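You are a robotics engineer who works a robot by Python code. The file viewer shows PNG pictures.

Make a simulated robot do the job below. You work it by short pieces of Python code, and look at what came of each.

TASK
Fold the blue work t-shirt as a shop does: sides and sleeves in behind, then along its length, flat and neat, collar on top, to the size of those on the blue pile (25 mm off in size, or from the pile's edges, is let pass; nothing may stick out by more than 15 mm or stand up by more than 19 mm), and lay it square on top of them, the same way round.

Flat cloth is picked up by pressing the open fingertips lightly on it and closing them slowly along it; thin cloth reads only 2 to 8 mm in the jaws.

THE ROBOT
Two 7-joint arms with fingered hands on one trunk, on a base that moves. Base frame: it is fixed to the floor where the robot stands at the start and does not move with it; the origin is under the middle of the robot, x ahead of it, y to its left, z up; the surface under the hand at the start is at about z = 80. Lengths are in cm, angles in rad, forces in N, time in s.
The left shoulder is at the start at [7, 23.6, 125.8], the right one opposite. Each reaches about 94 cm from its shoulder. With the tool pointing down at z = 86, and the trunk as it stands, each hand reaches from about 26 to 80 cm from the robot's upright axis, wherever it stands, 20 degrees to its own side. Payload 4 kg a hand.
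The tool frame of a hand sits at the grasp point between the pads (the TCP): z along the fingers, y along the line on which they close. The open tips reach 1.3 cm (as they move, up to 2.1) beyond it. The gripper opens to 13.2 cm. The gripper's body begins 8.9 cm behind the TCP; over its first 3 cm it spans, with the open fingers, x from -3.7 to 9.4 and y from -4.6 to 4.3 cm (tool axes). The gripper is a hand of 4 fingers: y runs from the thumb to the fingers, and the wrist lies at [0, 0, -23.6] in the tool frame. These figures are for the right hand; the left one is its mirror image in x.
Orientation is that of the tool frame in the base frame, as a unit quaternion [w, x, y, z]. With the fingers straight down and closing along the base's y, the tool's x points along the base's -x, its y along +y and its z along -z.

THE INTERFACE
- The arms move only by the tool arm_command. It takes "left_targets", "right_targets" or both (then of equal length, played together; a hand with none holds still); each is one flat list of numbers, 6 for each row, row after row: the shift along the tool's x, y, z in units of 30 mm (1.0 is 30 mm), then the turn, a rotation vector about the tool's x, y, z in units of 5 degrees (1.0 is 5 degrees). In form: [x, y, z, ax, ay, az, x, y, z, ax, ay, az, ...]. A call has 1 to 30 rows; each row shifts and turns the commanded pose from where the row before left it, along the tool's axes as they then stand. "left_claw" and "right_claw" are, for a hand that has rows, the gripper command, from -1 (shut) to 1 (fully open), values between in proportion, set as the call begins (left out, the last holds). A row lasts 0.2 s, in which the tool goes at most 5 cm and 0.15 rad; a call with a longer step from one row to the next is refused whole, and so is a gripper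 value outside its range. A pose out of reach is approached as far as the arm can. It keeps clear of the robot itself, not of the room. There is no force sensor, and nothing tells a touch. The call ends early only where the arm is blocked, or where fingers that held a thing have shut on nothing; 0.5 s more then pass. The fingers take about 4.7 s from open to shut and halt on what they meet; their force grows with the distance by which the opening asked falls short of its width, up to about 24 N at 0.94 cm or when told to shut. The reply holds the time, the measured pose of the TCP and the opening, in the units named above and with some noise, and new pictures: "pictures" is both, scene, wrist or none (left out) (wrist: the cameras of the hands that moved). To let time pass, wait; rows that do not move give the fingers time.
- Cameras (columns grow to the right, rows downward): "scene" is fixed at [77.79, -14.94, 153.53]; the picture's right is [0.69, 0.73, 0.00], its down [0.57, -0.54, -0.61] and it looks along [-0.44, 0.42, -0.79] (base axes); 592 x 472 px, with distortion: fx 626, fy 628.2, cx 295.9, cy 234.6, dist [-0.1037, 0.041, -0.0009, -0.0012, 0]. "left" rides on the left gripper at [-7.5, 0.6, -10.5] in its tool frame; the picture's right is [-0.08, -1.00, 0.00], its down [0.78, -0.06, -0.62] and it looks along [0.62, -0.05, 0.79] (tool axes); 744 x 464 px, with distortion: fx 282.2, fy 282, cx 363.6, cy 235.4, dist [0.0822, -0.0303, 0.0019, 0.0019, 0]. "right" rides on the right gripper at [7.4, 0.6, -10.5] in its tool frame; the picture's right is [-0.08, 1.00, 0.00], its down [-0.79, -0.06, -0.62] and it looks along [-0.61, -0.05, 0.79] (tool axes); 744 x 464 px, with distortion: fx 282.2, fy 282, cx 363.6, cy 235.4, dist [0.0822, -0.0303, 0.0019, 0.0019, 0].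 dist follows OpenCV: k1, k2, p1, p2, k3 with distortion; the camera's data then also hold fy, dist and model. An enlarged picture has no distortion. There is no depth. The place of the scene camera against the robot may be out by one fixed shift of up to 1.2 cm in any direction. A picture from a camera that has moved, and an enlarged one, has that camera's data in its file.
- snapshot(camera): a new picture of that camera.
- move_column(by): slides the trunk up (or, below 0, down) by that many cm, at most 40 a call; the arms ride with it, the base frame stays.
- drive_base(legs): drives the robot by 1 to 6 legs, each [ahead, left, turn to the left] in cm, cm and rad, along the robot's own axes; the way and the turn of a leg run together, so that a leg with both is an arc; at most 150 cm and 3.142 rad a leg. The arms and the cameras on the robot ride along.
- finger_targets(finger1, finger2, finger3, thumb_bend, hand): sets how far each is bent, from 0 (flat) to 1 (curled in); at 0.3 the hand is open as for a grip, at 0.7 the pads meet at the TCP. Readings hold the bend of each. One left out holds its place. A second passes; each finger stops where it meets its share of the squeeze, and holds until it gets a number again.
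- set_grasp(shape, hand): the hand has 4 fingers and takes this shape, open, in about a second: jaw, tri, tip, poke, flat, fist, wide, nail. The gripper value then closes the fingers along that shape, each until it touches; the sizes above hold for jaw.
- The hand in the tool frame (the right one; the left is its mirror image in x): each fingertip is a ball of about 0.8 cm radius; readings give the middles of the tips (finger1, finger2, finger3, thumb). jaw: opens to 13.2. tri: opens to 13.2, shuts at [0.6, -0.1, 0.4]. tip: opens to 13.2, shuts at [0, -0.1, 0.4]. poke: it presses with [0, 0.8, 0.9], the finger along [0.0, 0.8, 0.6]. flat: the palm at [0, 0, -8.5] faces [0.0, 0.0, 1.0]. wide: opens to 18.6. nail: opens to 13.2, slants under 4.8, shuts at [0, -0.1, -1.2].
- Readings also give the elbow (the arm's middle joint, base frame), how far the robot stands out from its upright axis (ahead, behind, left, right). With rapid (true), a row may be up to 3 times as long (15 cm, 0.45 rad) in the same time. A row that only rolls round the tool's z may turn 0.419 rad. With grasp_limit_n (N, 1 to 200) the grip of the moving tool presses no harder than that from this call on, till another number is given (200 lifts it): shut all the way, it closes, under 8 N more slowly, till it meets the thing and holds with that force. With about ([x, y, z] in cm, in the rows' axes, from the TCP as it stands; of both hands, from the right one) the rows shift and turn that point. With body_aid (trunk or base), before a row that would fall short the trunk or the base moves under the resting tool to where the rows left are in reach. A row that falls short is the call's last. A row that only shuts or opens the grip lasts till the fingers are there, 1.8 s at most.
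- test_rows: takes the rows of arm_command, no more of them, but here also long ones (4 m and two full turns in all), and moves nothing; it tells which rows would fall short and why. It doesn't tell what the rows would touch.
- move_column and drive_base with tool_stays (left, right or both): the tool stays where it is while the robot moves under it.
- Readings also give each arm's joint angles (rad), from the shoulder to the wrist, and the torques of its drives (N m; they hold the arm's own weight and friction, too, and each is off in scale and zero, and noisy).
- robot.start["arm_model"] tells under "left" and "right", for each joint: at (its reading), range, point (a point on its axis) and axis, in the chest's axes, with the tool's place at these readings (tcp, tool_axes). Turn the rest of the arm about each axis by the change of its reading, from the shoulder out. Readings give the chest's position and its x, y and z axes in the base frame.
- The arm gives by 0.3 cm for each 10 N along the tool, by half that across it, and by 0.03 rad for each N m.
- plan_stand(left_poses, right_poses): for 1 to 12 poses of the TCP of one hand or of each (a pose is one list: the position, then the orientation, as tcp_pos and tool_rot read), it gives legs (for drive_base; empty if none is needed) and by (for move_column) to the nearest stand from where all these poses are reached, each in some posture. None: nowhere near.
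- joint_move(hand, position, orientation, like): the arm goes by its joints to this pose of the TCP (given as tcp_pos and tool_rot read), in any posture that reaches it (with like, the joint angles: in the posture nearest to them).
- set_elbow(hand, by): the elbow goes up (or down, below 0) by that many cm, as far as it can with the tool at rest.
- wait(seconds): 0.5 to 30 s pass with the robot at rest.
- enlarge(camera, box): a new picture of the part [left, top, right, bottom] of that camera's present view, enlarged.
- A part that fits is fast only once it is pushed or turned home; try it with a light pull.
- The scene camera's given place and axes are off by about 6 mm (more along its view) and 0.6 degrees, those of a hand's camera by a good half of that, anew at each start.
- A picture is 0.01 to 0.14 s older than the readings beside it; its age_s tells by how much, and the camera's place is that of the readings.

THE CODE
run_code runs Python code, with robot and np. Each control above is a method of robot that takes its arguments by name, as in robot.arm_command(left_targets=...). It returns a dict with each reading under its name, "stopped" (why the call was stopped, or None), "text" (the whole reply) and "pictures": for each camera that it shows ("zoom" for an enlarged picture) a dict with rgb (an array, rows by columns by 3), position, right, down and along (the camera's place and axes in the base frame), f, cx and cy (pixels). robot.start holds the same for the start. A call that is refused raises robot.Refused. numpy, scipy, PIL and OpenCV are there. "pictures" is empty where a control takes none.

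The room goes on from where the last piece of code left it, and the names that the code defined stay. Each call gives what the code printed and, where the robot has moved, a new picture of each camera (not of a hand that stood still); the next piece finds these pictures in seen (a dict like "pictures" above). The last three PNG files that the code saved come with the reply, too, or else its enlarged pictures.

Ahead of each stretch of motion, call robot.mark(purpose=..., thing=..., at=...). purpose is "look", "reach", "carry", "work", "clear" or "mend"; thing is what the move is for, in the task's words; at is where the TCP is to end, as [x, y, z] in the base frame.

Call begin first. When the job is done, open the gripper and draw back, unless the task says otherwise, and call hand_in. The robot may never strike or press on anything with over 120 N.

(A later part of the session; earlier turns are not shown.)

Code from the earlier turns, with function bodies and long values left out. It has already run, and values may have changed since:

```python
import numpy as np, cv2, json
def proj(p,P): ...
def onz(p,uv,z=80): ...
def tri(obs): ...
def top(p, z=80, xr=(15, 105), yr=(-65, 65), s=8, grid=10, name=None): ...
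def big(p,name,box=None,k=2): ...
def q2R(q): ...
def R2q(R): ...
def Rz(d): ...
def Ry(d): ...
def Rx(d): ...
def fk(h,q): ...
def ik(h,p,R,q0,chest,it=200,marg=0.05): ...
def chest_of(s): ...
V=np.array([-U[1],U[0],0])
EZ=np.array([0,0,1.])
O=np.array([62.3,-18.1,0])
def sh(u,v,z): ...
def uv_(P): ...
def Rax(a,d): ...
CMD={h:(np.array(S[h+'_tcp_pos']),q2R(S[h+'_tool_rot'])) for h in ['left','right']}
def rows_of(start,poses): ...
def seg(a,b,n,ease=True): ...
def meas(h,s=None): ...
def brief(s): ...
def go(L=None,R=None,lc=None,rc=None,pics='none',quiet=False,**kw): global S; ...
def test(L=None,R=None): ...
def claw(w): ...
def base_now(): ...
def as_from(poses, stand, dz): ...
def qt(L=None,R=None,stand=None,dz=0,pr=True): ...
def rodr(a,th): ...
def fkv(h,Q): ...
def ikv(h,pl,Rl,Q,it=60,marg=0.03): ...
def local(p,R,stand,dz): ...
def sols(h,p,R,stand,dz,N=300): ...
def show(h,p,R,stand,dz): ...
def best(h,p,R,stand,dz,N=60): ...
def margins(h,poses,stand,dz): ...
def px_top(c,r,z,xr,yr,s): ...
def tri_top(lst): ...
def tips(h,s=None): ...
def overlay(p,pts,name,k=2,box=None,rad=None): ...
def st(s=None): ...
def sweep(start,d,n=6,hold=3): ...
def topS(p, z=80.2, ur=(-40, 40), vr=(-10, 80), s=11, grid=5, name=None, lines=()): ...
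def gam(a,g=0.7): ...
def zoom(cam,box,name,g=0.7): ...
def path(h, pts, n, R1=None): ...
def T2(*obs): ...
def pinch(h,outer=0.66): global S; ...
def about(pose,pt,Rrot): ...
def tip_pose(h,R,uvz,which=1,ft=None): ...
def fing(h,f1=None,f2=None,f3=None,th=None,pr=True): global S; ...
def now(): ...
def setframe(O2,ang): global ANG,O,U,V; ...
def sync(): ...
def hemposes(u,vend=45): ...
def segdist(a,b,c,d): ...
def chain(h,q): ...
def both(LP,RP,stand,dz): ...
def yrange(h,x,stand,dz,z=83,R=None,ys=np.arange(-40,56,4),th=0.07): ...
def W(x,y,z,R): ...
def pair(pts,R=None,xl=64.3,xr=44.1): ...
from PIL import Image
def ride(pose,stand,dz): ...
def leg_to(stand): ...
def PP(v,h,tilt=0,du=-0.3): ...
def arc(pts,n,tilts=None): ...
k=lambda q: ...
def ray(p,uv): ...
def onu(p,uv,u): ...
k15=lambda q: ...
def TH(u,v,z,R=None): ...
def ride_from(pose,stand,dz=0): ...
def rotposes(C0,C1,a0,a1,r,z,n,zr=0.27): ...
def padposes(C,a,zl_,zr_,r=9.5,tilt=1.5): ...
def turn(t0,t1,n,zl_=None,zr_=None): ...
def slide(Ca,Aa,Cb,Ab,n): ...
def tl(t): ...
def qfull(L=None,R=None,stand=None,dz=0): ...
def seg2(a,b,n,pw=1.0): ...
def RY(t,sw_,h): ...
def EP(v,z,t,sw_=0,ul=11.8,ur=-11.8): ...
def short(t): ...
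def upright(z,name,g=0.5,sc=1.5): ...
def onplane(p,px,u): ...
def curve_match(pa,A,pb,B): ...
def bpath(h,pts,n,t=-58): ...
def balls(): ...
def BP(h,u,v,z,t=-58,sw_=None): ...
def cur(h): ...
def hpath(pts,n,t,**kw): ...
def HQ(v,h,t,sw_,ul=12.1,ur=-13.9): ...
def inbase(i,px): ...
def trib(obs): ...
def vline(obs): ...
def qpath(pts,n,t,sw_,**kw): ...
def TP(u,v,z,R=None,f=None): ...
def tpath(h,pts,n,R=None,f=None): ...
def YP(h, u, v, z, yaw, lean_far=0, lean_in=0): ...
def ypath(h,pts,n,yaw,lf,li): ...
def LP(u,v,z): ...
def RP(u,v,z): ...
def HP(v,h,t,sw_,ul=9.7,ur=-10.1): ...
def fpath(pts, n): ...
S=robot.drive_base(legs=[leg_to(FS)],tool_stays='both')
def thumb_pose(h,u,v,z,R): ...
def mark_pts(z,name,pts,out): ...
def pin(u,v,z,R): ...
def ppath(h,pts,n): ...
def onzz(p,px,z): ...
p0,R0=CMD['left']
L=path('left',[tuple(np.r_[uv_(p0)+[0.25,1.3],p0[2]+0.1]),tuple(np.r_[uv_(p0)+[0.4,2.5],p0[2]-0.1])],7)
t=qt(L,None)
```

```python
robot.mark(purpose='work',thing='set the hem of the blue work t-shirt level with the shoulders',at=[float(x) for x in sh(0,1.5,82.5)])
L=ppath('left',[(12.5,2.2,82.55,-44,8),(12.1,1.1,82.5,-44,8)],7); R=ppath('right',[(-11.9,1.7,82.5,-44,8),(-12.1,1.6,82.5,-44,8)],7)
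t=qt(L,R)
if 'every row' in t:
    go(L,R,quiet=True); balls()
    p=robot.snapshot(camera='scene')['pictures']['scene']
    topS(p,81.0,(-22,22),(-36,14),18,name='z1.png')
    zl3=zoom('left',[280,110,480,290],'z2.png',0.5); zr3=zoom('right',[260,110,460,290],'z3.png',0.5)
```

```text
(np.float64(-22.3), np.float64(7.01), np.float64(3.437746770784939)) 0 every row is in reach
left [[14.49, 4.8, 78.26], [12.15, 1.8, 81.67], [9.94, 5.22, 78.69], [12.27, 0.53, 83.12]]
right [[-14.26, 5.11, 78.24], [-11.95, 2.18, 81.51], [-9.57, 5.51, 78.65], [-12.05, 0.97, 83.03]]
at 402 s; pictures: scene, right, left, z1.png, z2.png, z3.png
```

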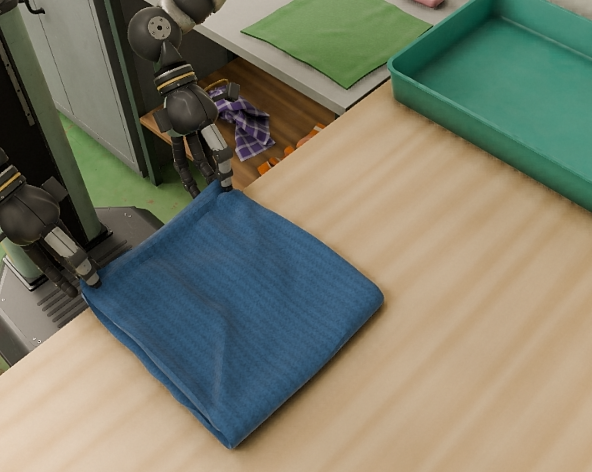

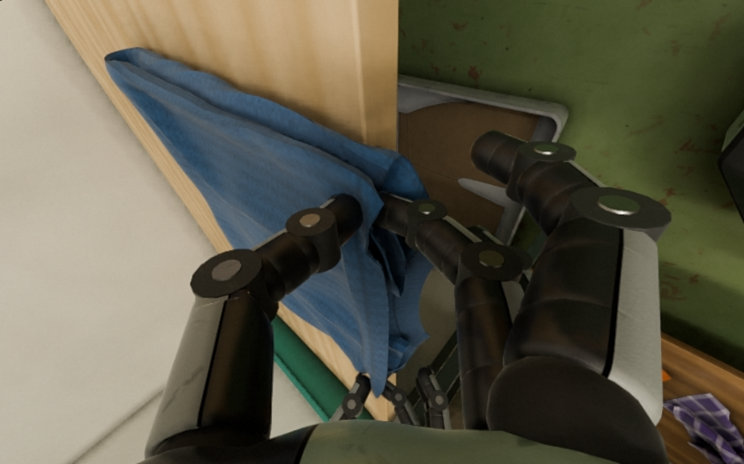

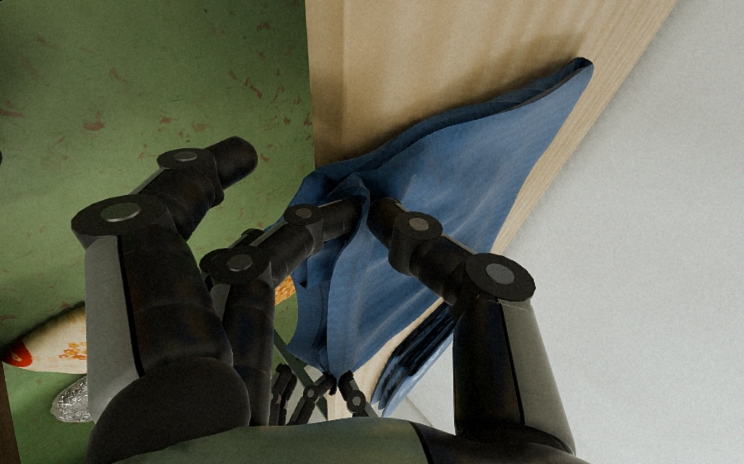

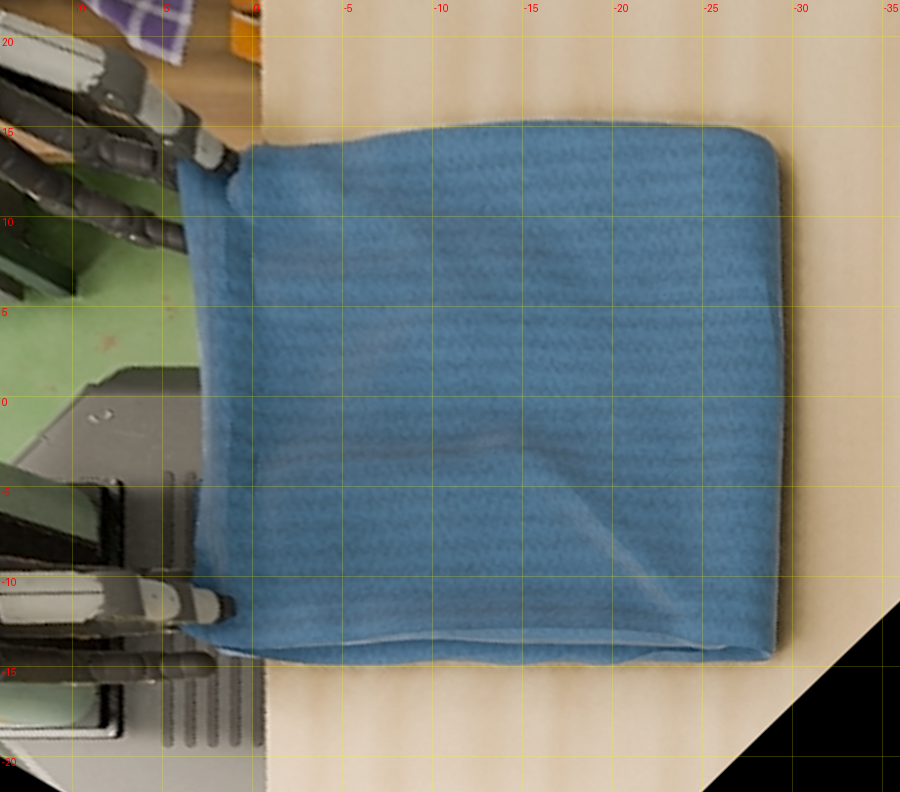

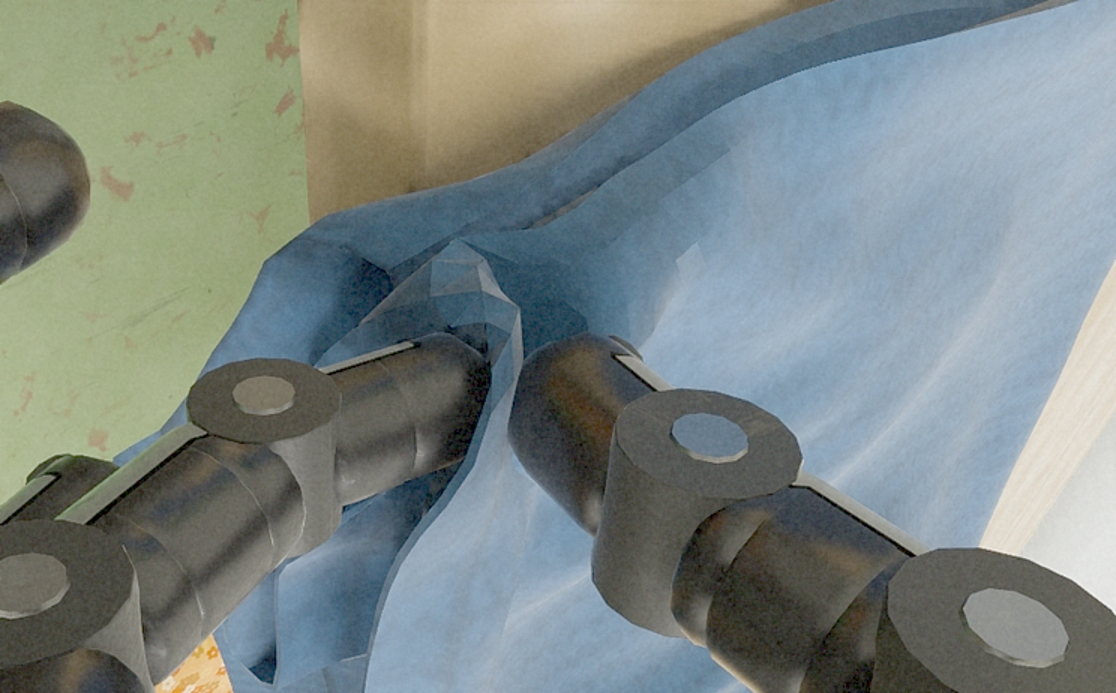

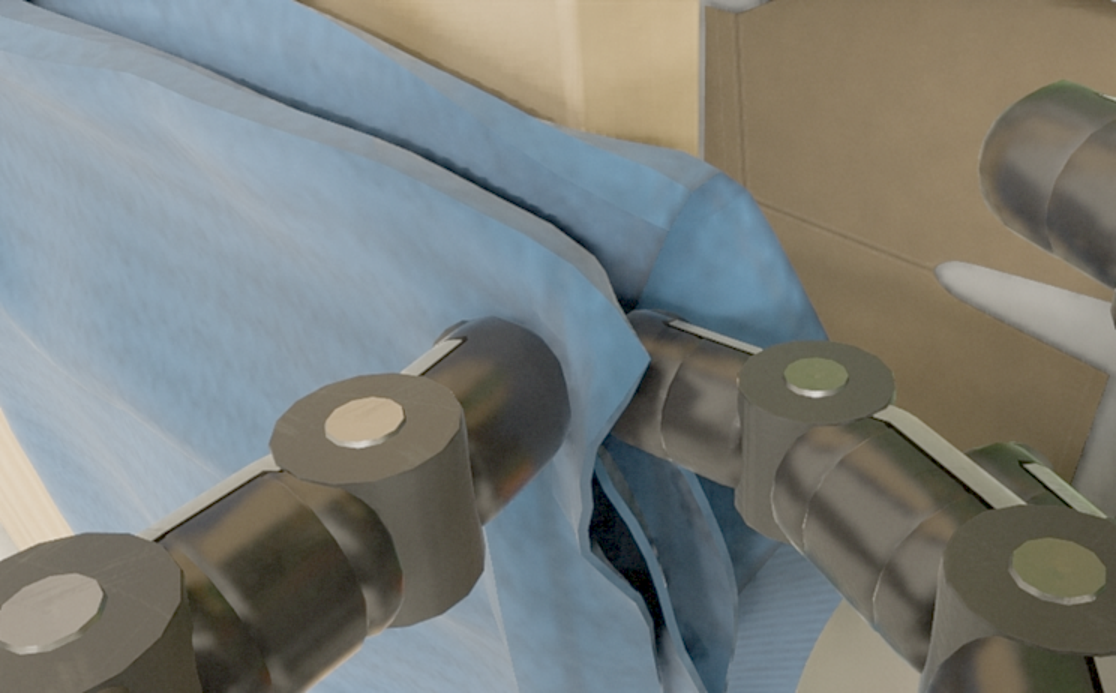

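```python
print(S['time_s']); balls()
fth=np.array([0,-6.45,0.4]); ff=np.array([0,6.3,0.5])
def thp(h,u,v,z,t,sw_,f=None):
    R=RY(t,sw_,h); return (sh(u,v,z)-R@(fth if f is None else f),R)
out={}
for h,s in [('left',1),('right',-1)]:
    p0,R0=CMD[h]; e=thp(h,9.6 if s>0 else -9.9,-2.9,84.4,-46,12)
    u0,v0=uv_(p0); ue,ve=uv_(e[0])
    P=path(h,[(u0-0.1*s,v0+1.6,p0[2]+0.15),(u0-0.5*s,v0+3.0,p0[2]+0.1),(ue+0.6*s,ve+1.6,e[0][2]+0.9),(ue,ve,e[0][2])],17,e[1])
    out[h]=[CMD[h]]*2+P
    for i,(p,R) in enumerate(out[h]):
        y=min(0.9+1.4*max(0,0.2*(i+1)-0.25),6.35); a=p+R@np.array([0,-y,0.4]); b=p+R@np.array([0,y,0.5])
        if i%2==0: print(h,i,np.round(np.r_[uv_(a),a[2],uv_(b),b[2]],1))
t=qt(out['left'],out['right'])
if 'every row' in t:
    robot.mark(purpose='reach',thing='open end of the folded blue work t-shirt',at=[float(x) for x in (out['left'][-1][0]+out['right'][-1][0])/2])
    go(out['left'],out['right'],lc=claw(11),rc=claw(11)); balls()
    p=robot.snapshot(camera='scene')['pictures']['scene']
    topS(p,81.0,(-22,22),(-36,14),18,name='z1.png')
    zl3=zoom('left',[300,130,560,400],'z2.png',0.5); zr3=zoom('right',[180,130,440,400],'z3.png',0.5)
```

```text
401.6
left [[14.49, 4.8, 78.26], [12.15, 1.8, 81.67], [9.94, 5.22, 78.69], [12.27, 0.53, 83.12]]
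right [[-14.26, 5.11, 78.24], [-11.95, 2.18, 81.51], [-9.57, 5.51, 78.65], [-12.05, 0.97, 83.03]]
left 0 [12.1  0.4 83.1 12.1  1.6 81.7]
left 2 [12.1  0.3 83.4 12.1  2.2 81.4]
left 4 [12.   0.6 83.9 12.   3.3 81.1]
left 6 [11.9  1.1 84.4 11.9  4.7 80.8]
left 8 [11.6  1.8 84.7 11.6  6.  80.3]
left 10 [11.1  1.6 84.5 11.1  6.6 79.3]
left 12 [10.4  0.6 84.  10.4  6.4 78. ]
left 14 [10.  -0.6 83.7 10.   6.  76.9]
left 16 [ 9.7 -1.6 83.8  9.7  5.7 76.1]
left 18 [ 9.6 -2.5 84.   9.6  5.6 75.5]
right 0 [-12.1   0.9  83.1 -12.1   2.1  81.7]
right 2 [-12.1   0.8  83.4 -12.1   2.7  81.4]
right 4 [-12.1   1.1  83.9 -12.    3.8  81.1]
right 6 [-11.9   1.7  84.4 -11.9   5.2  80.8]
right 8 [-11.6   2.3  84.7 -11.6   6.6  80.3]
right 10 [-11.2   1.9  84.5 -11.2   7.   79.3]
right 12 [-10.7   0.7  84.  -10.7   6.5  78. ]
right 14 [-10.3  -0.6  83.7 -10.3   6.   76.9]
right 16 [-10.1  -1.7  83.8 -10.    5.7  76.1]
right 18 [-9.9 -2.5 84.  -9.9  5.6 75.5]
(np.float64(-22.3), np.float64(7.01), np.float64(3.437746770784939)) 0 every row is in reach
t 408.0 stopped None base [-22.3, 7.01, 0.06] chest z 127.98
  left [22.84 18.98 79.98] err [ 0.06  0.11 -0.05] rot err [0.2 0.3 0.2] w 10.96 bend [0.37, 0.37, 0.37, 0.37]
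     q [0.963, 0.766, -2.115, 2.115, 0.648, -1.075, -1.815] tq [16.89, 3.53, 4.38, 7.73, 1.1, 0.28, 0.05] elb [3.4, 54.12, 111.31]
  right [23.82 -0.68 79.88] err [ 0.01  0.09 -0.15] rot err [-0.2 -0.2 -0.1] w 11.0 bend [0.37, 0.37, 0.37, 0.37]
     q [1.021, 0.754, -2.201, 2.114, 0.693, -1.068, -1.794] tq [12.48, 1.0, 5.77, 6.73, 1.17, 0.21, 0.02] elb [9.2, -36.9, 112.31]
left [[11.92, 5.51, 74.76], [9.7, 5.88, 75.09], [7.38, 6.14, 75.47], [9.72, -2.95, 84.43]]
right [[-12.03, 5.38, 74.68], [-9.81, 5.84, 75.02], [-7.55, 6.04, 75.22], [-9.88, -2.88, 84.37]]
at 408 s; pictures: scene, right, left, z1.png, z2.png, z3.png
```

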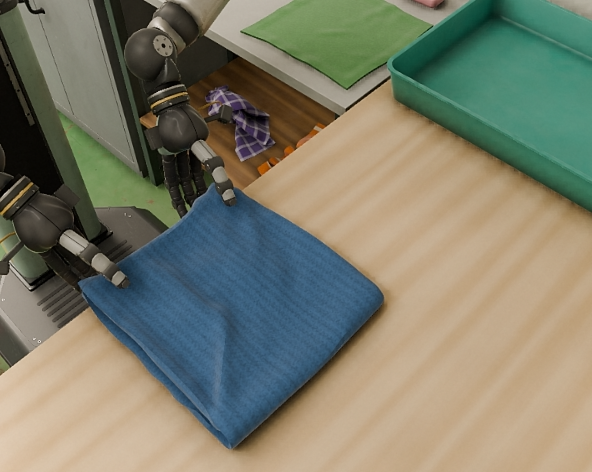

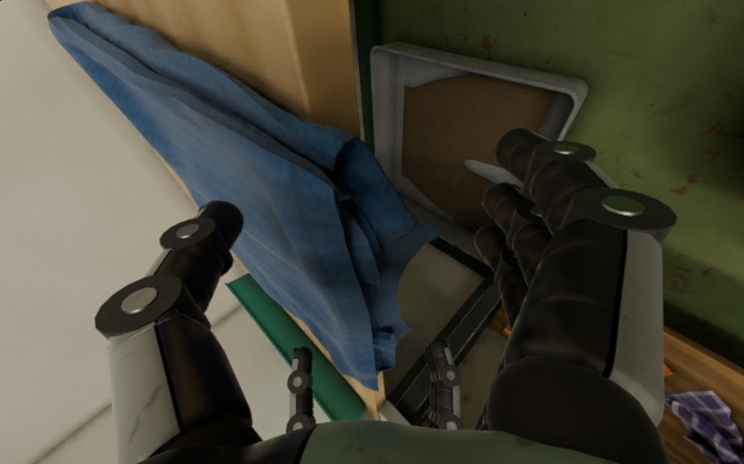

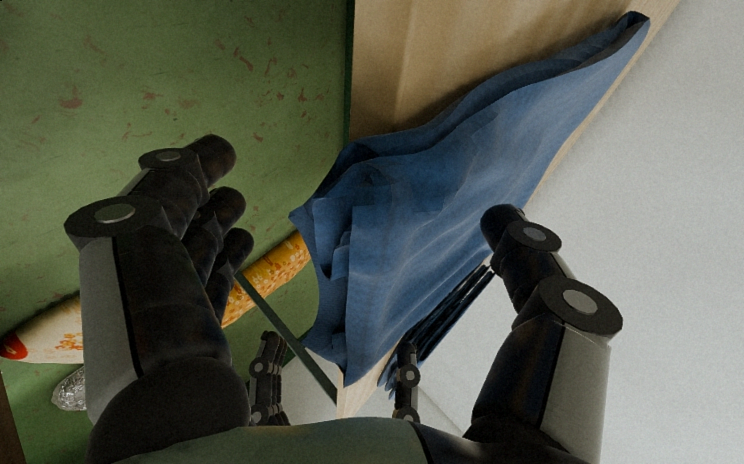

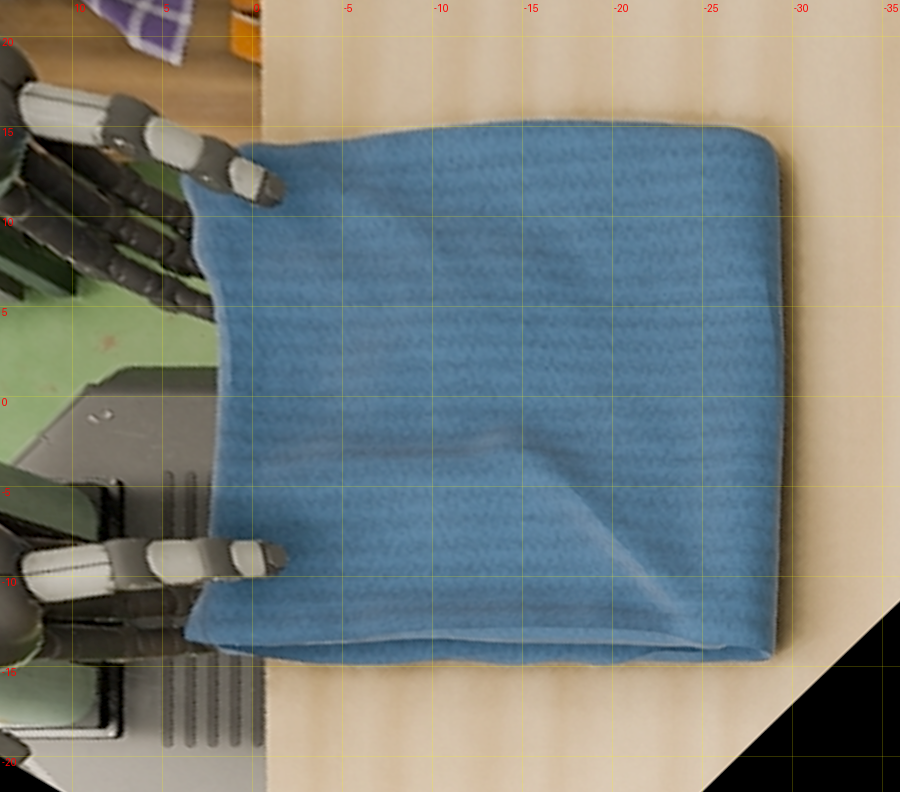

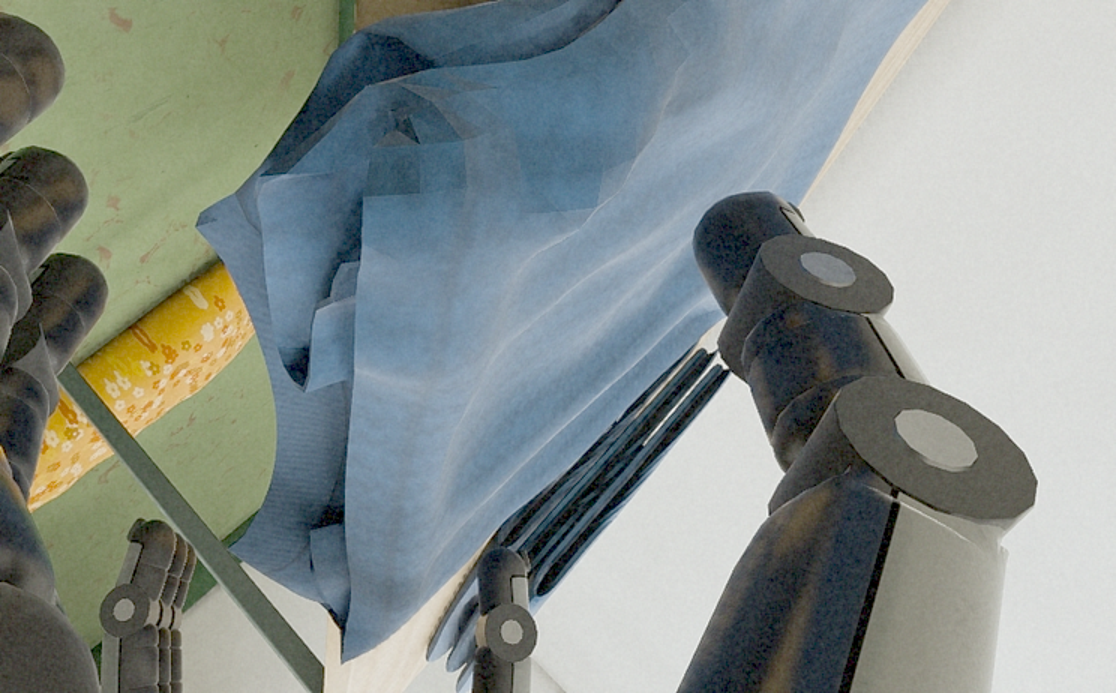

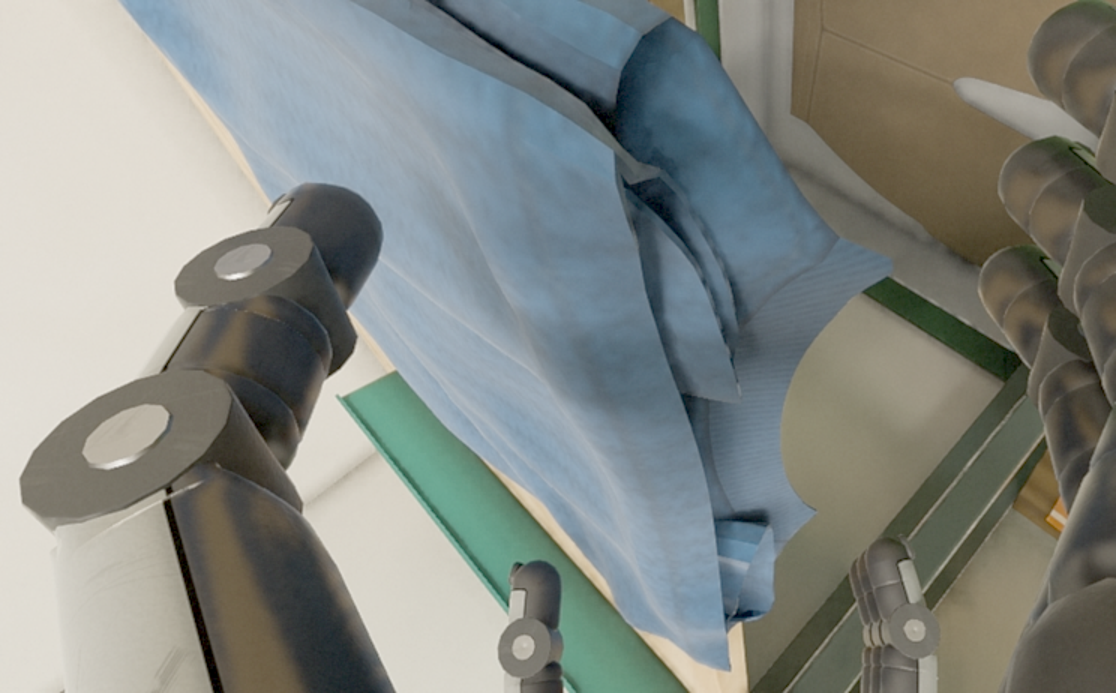

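```python
zl3=zoom('left',[280,120,440,260],'z1.png',0.45); zr3=zoom('right',[290,110,450,260],'z2.png',0.45); zs=zoom('scene',[190,170,270,234],'z3.png',0.6)
```

```text
at 408 s; pictures: z1.png, z2.png, z3.png
```

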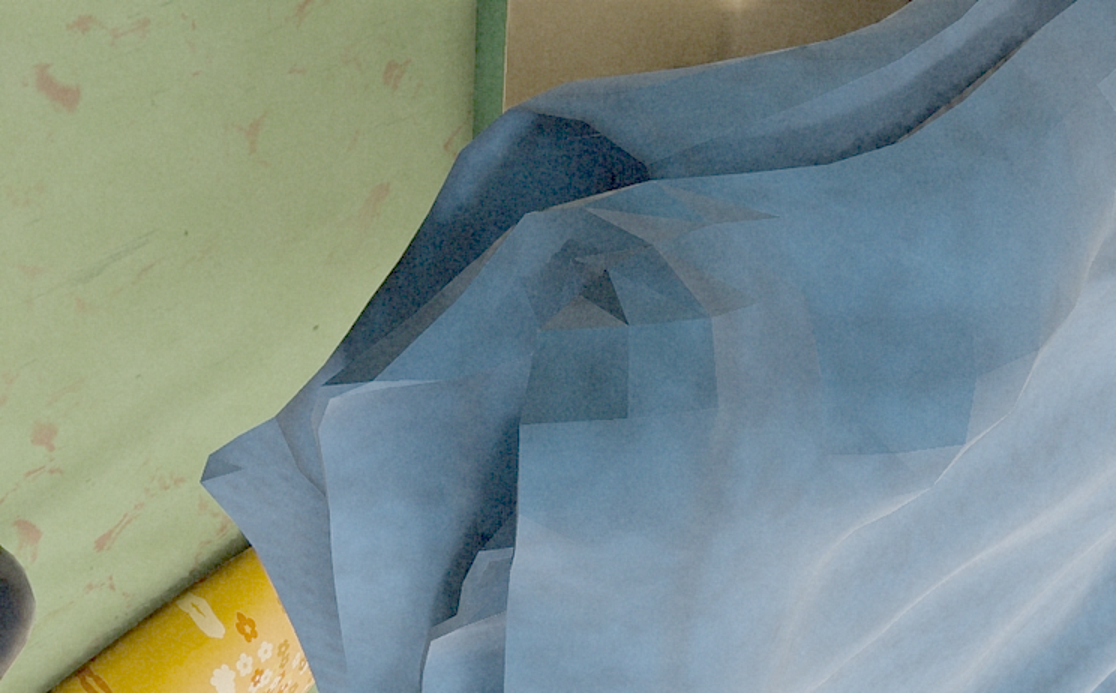

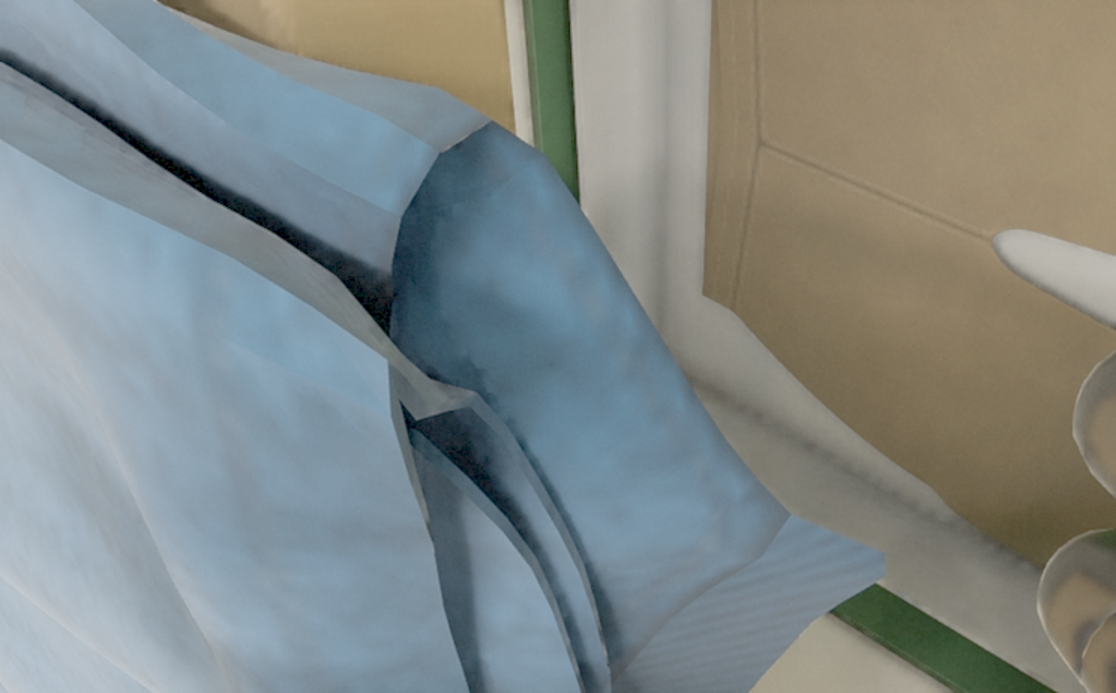

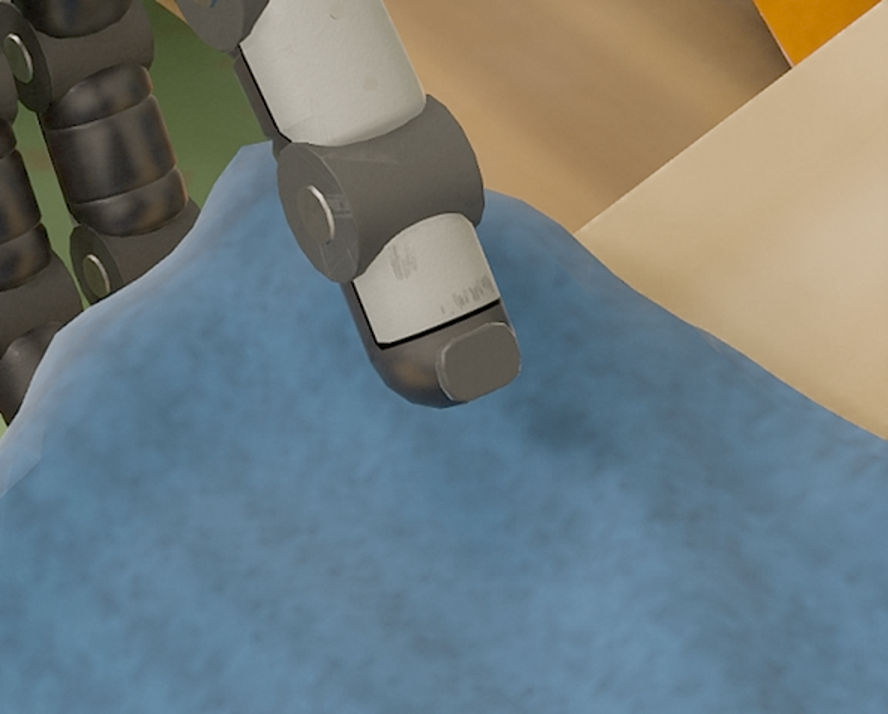

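```python
print('L sh corner',[onzz(zl3,(515,110),z).tolist() for z in (80,80.4)],'R sh corner',[onzz(zr3,(490,122),z).tolist() for z in (80,80.4)])
print('L flap edge',onzz(zl3,(650,175),81.2),'R hem corner',[onzz(zr3,(390,360),z).tolist() for z in (82,82.4)],'L hem',[onzz(zl3,(522,422),z).tolist() for z in (82,82.5)])
print('table edge L',onzz(zl3,(735,0),80),onplane(zl3,(507,50),15))
fL=np.array(S['left_fingertips'][3]); fR=np.array(S['right_fingertips'][3]); print(fL,fR)
a=thp('left',9.6,-2.9,81.5,-46,12,fL*[0,1,1]); b=thp('right',-9.9,-2.9,81.7,-46,12,fR*[0,1,1])
L=seg(CMD['left'],a,6); R=seg(CMD['right'],b,6); t=qt(L,R)
if 'every row' in t:
    robot.mark(purpose='work',thing='draw the folded blue work t-shirt over the table edge',at=[float(x) for x in (a[0]+b[0])/2])
    st(); go(L,R,quiet=True); st(); balls()
```

```text
L sh corner [[14.28, 2.9, 80.0], [14.63, 3.3, 80.4]] R sh corner [[-14.38, 2.13, 80.0], [-14.75, 2.6, 80.4]]
L flap edge [14.47  2.97 81.2 ] R hem corner [[-14.2, 3.33, 82.0], [-14.8, 3.93, 82.4]] L hem [[14.18, 4.72, 82.0], [14.86, 5.24, 82.5]]
table edge L [14.34  0.8  80.  ] [15.    3.34 80.36]
[ 0.01 -6.5   0.3 ] [ 0.06 -6.52  0.3 ]
(np.float64(-22.3), np.float64(7.01), np.float64(3.437746770784939)) 0 every row is in reach
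left cmd z 80.03 z 79.98 tips z [74.76 75.09 75.47 84.43] ft [ 6.33  0.54  6.35  0.5   6.26  0.53 -6.5   0.3 ] w 10.96 tq [16.89, 3.53, 4.38, 7.73, 1.1, 0.28, 0.05]
right cmd z 80.03 z 79.88 tips z [74.68 75.02 75.22 84.37] ft [ 6.2   0.59  6.27  0.49  6.26  0.68 -6.52  0.3 ] w 11.0 tq [12.48, 1.0, 5.77, 6.73, 1.17, 0.21, 0.02]
left cmd z 77.03 z 77.03 tips z [71.79 72.13 72.5  81.5 ] ft [ 6.33  0.54  6.35  0.5   6.26  0.53 -6.5   0.3 ] w 10.98 tq [15.56, 2.29, 3.37, 7.12, 1.06, 0.14, 0.0]
right cmd z 77.21 z 77.20 tips z [71.99 72.33 72.53 81.8 ] ft [ 6.2   0.59  6.27  0.49  6.26  0.68 -6.65  0.31] w 11.02 tq [10.52, 0.95, 4.64, 5.44, 0.87, 0.01, 0.04]
left [[11.88, 5.55, 71.79], [9.66, 5.93, 72.13], [7.34, 6.19, 72.5], [9.66, -2.87, 81.5]]
right [[-12.01, 5.43, 71.99], [-9.79, 5.9, 72.33], [-7.54, 6.1, 72.53], [-9.83, -2.89, 81.8]]
at 410 s; pictures: scene, right, left
```

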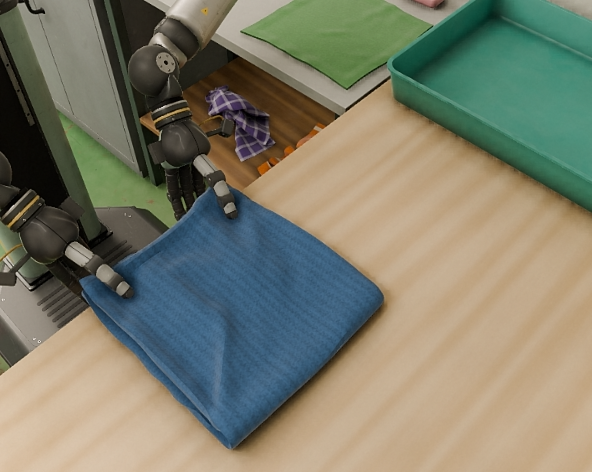

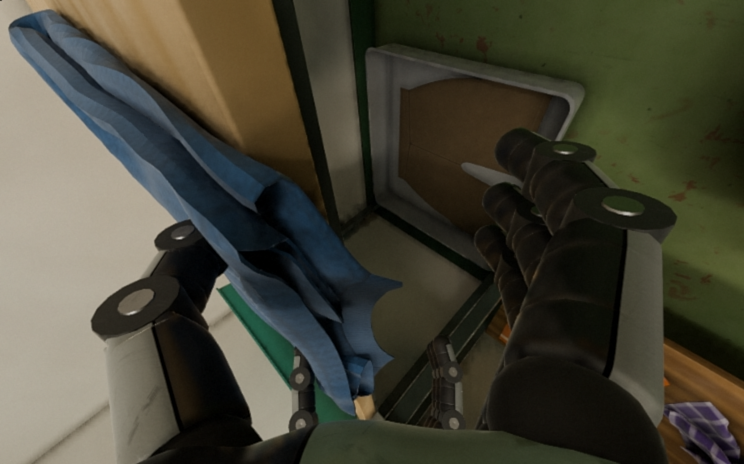

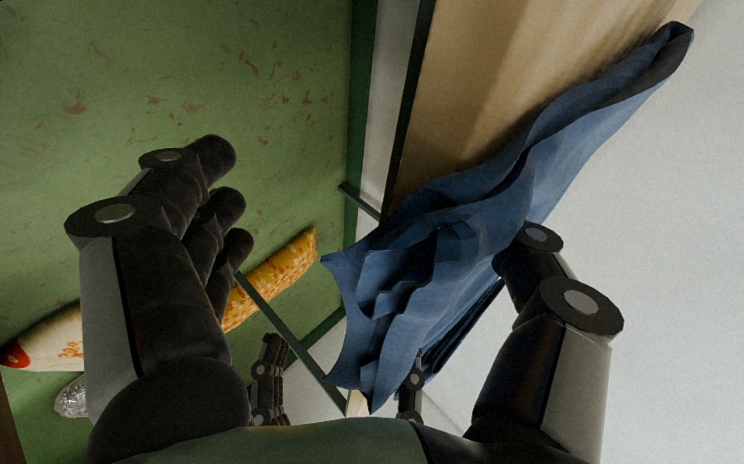

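```python
a1=(CMD['left'][0]-0.33*EZ,CMD['left'][1]); b1=(CMD['right'][0]-0.2*EZ,CMD['right'][1])
a2=(a1[0]+1.85*V,a1[1]); b2=(b1[0]+1.85*V,b1[1])
L=[a1,a1]+seg(a1,a2,6); R=[b1,b1]+seg(b1,b2,6); t=qt(L,R)
if 'every row' in t:
    go(L,R,quiet=True); st(); balls()
    p=robot.snapshot(camera='scene')['pictures']['scene']
    topS(p,81.0,(-22,22),(-36,14),18,name='z1.png')
    zlA=zoom('left',[280,140,560,430],'z2.png',0.45); zrA=zoom('right',[180,140,460,430],'z3.png',0.45)
```

```text
(np.float64(-22.31), np.float64(7.01), np.float64(3.437746770784939)) 0 every row is in reach
left cmd z 76.70 z 76.79 tips z [71.53 71.87 72.25 81.33] ft [ 6.33  0.54  6.35  0.5   6.26  0.53 -6.55  0.29] w 11.03 tq [11.77, 2.4, 1.57, 7.09, 0.03, -0.1, 0.06]
right cmd z 77.01 z 77.16 tips z [71.93 72.27 72.48 81.77] ft [ 6.2   0.59  6.27  0.49  6.26  0.68 -6.61  0.3 ] w 11.09 tq [6.95, 0.54, 2.04, 5.97, -0.17, -0.34, 0.03]
left [[11.91, 7.25, 71.53], [9.69, 7.62, 71.87], [7.37, 7.89, 72.25], [9.65, -1.15, 81.33]]
right [[-12.01, 6.93, 71.93], [-9.79, 7.39, 72.27], [-7.54, 7.59, 72.48], [-9.86, -1.32, 81.77]]
at 413 s; pictures: scene, right, left, z1.png, z2.png, z3.png
```

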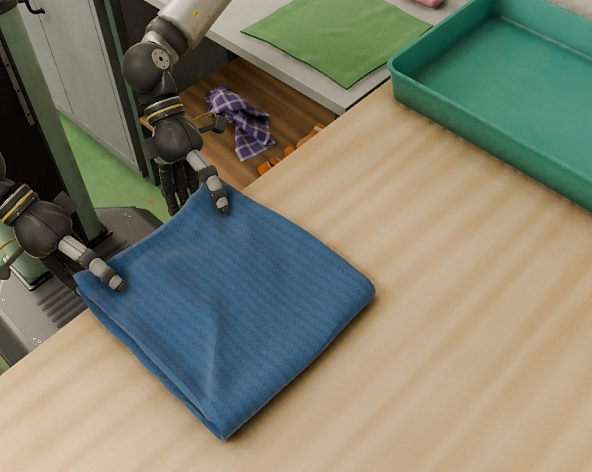

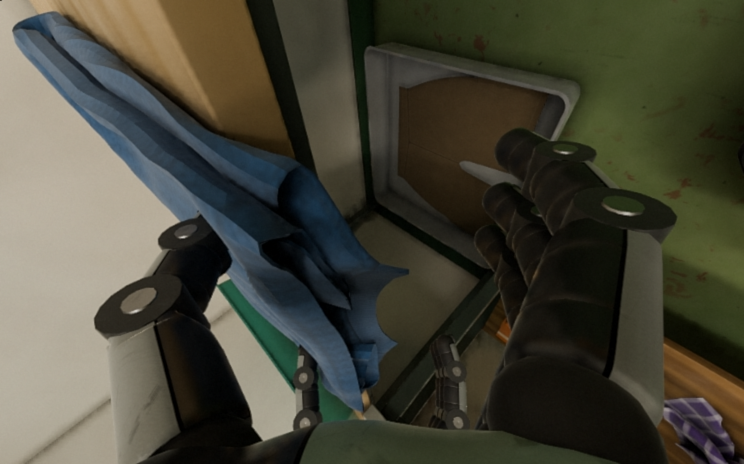

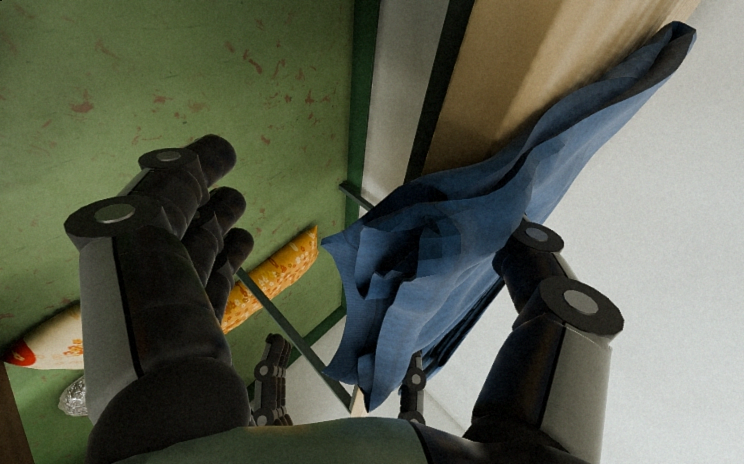

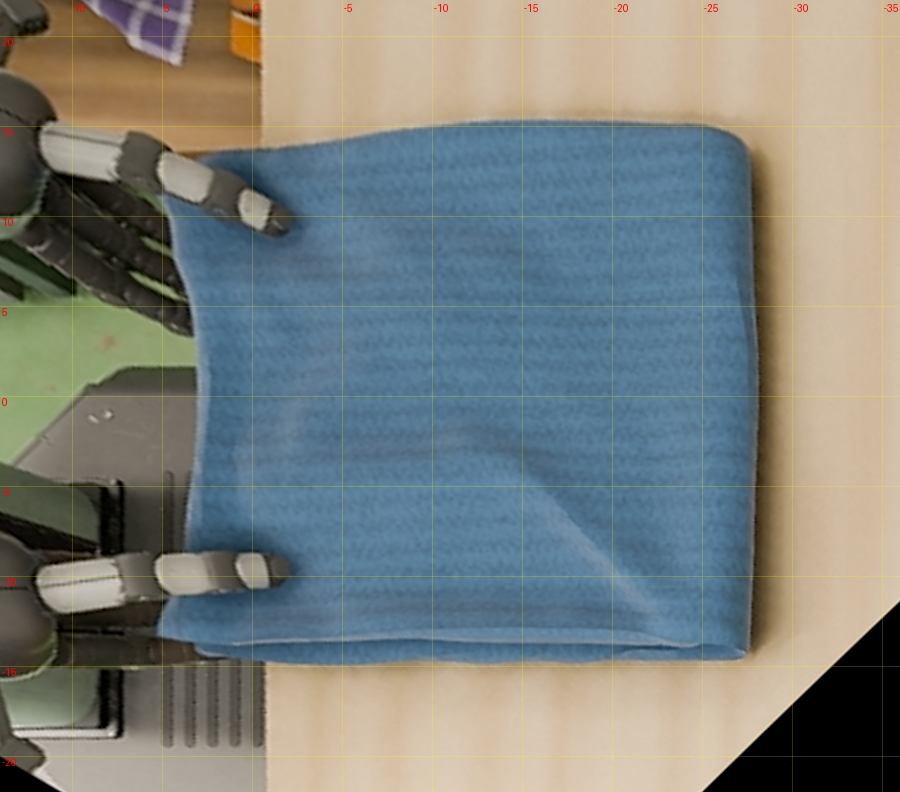

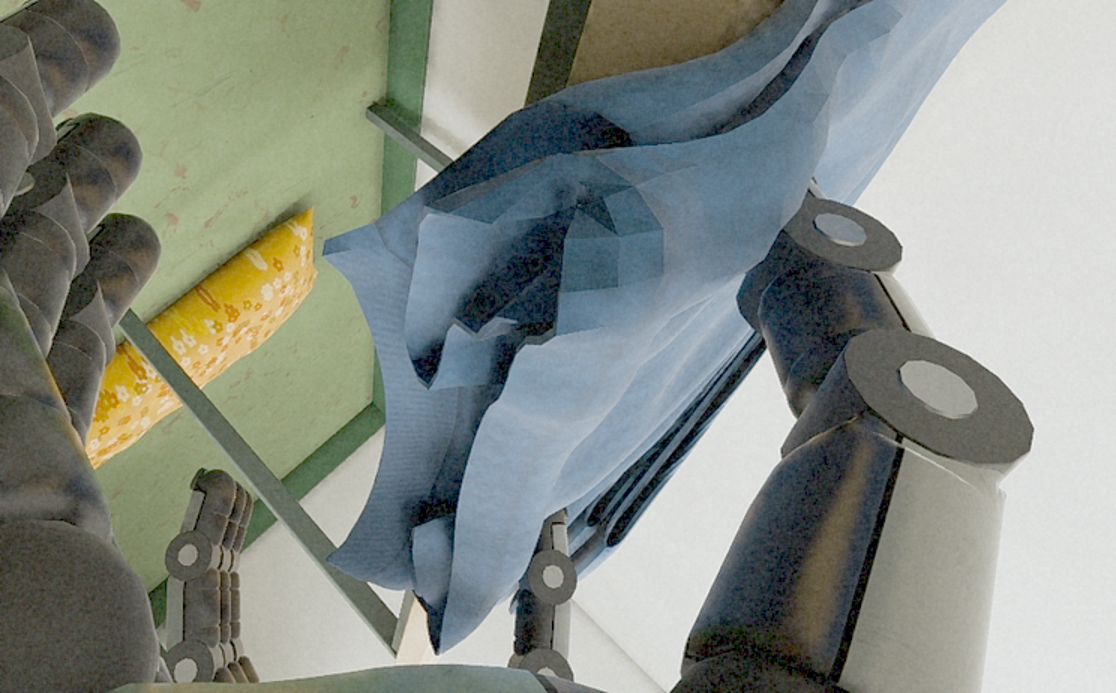

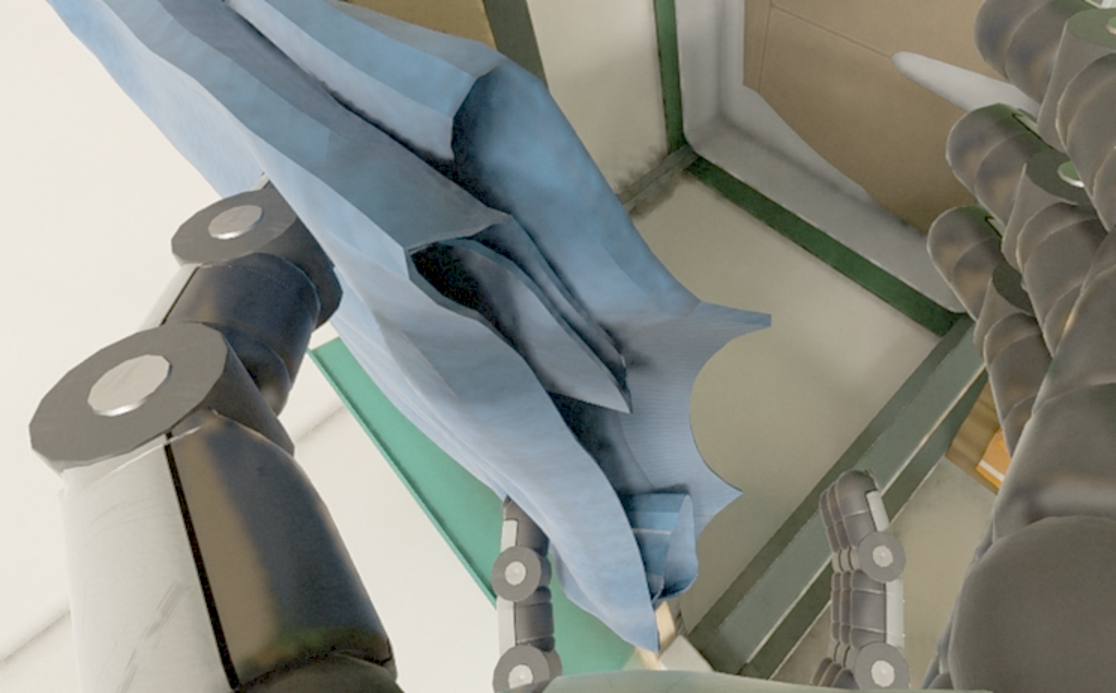

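```python
zlB=zoom('left',[380,0,540,170],'z1.png',0.5); zrB=zoom('right',[190,0,350,170],'z2.png',0.5)
def linefit(obs):
    # obs: (pic, px) points on a line parallel to U; solve for (v,z)
    A=[];b=[]
    for p,px in obs:
        c=np.array(p['position']); d=ray(p,k15(px))[0]; cv_=(c-O)@V; dv=d@V
        n=np.array([d[2],-dv]); n/=np.linalg.norm(n); A.append(n); b.append(n@[cv_,c[2]])
    x,res,_,_=np.linalg.lstsq(np.array(A),np.array(b),rcond=None); return np.round(x,2),np.round(np.array(A)@x-b,2)
print('left bottom edge',linefit([(zl3,(507,10)),(zl3,(504,100)),(zlA,(592,2)),(zlA,(571,80))]))
print('right bottom edge',linefit([(zr3,(504,5)),(zr3,(513,125)),(zrA,(481,2)),(zrA,(495,45))]))
```

```text
left bottom edge (array([ 0.26, 77.17]), array([ 0.  , -0.  ,  0.01, -0.01]))
right bottom edge (array([-0.3 , 77.63]), array([ 0.01, -0.01, -0.01,  0.01]))
at 413 s; pictures: z1.png, z2.png
```

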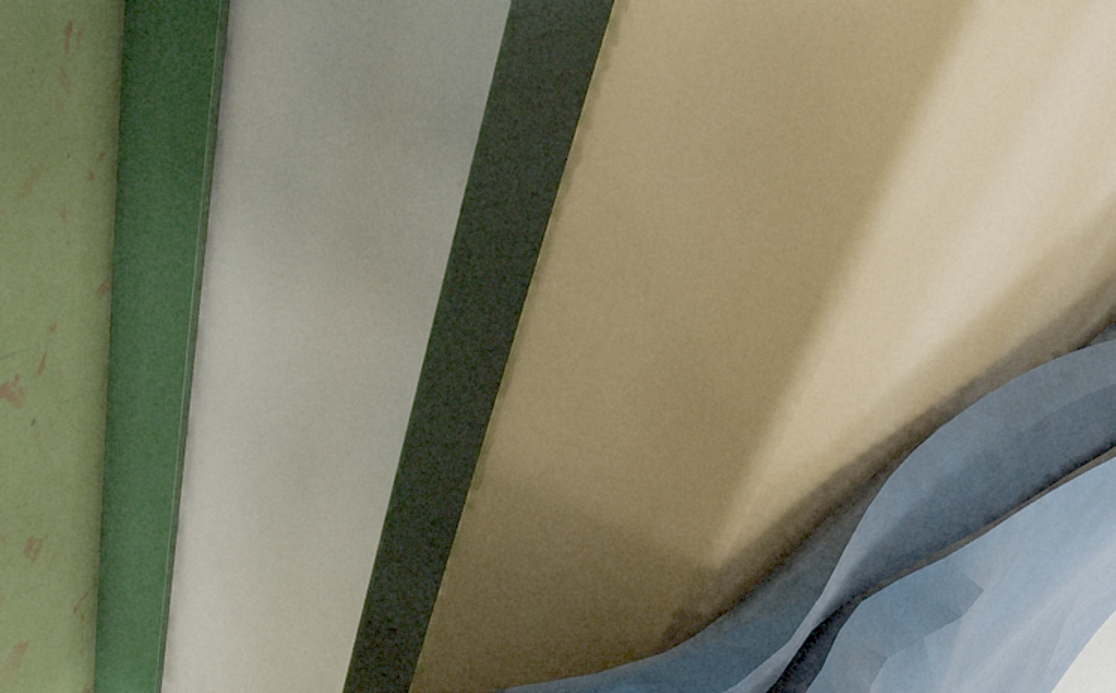

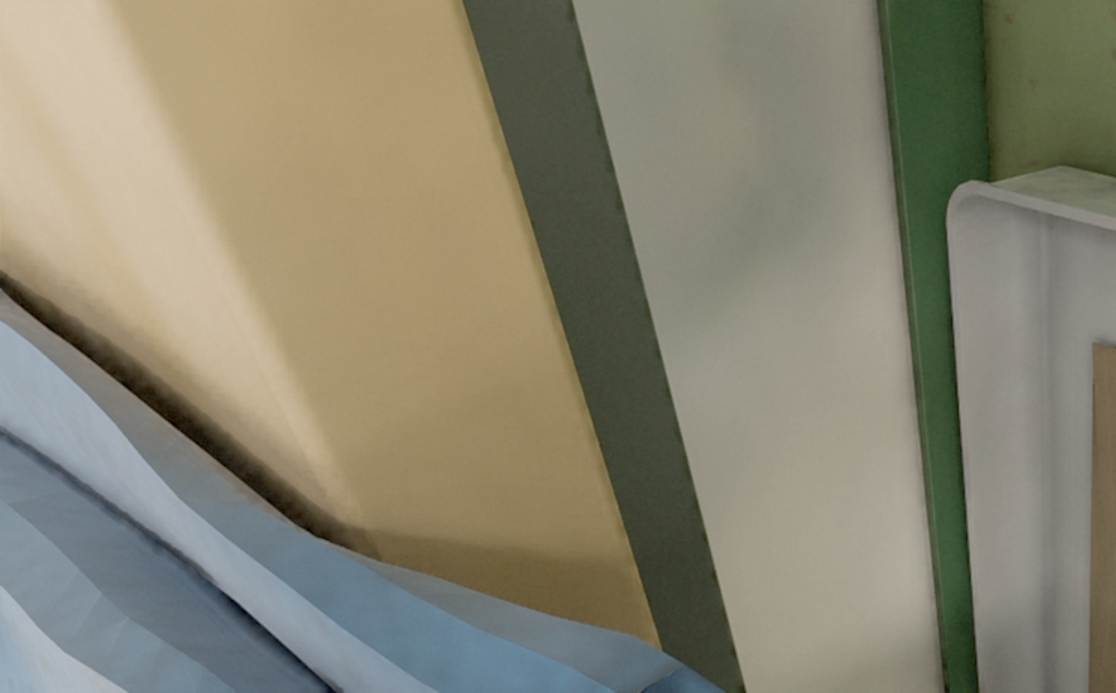

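```python
pl=robot.snapshot(camera='left')['pictures']['left']
print(S['stands out'],S['trunk travel left (down, up)'])
top(pl,0,(-60,110),(-140,30),5,10,'z1.png')
Image.fromarray(gam(pl['rgb'],0.55)).resize((1488,928),Image.BICUBIC).save('z2.png')
def PT(t,h,yaw=-0.5,sw_=0):
    # tool orientation at the pile: tilt t about the y axis (positive: fingers point back toward the robot)
    return Rz(yaw-3)@RY(t,sw_,h)
print(np.round(PT(30,'left'),2))
for stand in [(7,-39.5,0),(14,-39.5,0),(20,-39.5,0),(24,-39.5,0)]:
    for dz in [2,13,22]:
        r=[]
        for t in [0,10,20,30,40]:
            m=min(best(h,np.array([68.8,-39.5+s*9.7,87.0]),PT(t,h),stand,dz,N=30)[0] for h,s in [('left',1),('right',-1)]); r.append(round(float(m),2))
        print(stand,dz,r)
```

```text
[50.0, 29.0, 52.0, 53.0] [-75.9, 18.1]
[[-0.01 -0.87 -0.5 ]
 [-1.    0.01  0.  ]
 [ 0.    0.5  -0.87]]
(7, -39.5, 0) 2 [0.38, 0.29, -1.0, -1.0, -1.0]
(7, -39.5, 0) 13 [0.4, 0.12, -1.0, -1.0, -1.0]
(7, -39.5, 0) 22 [0.2, -0.12, -1.0, -1.0, -1.0]
(14, -39.5, 0) 2 [0.4, 0.34, 0.26, -1.0, -1.0]
(14, -39.5, 0) 13 [0.43, 0.39, 0.24, 0.01, -1.0]
(14, -39.5, 0) 22 [0.51, 0.37, 0.0, -1.0, -1.0]
(20, -39.5, 0) 2 [0.41, 0.36, 0.28, 0.23, -1.0]
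(20, -39.5, 0) 13 [0.45, 0.42, 0.34, 0.2, -1.0]
(20, -39.5, 0) 22 [0.5, 0.43, 0.34, -1.0, -1.0]
(24, -39.5, 0) 2 [0.42, 0.39, 0.34, 0.3, 0.14]
(24, -39.5, 0) 13 [0.44, 0.41, 0.36, 0.28, 0.0]
(24, -39.5, 0) 22 [0.51, 0.43, 0.4, 0.21, 0.0]
at 413 s; pictures: z1.png, z2.png
```

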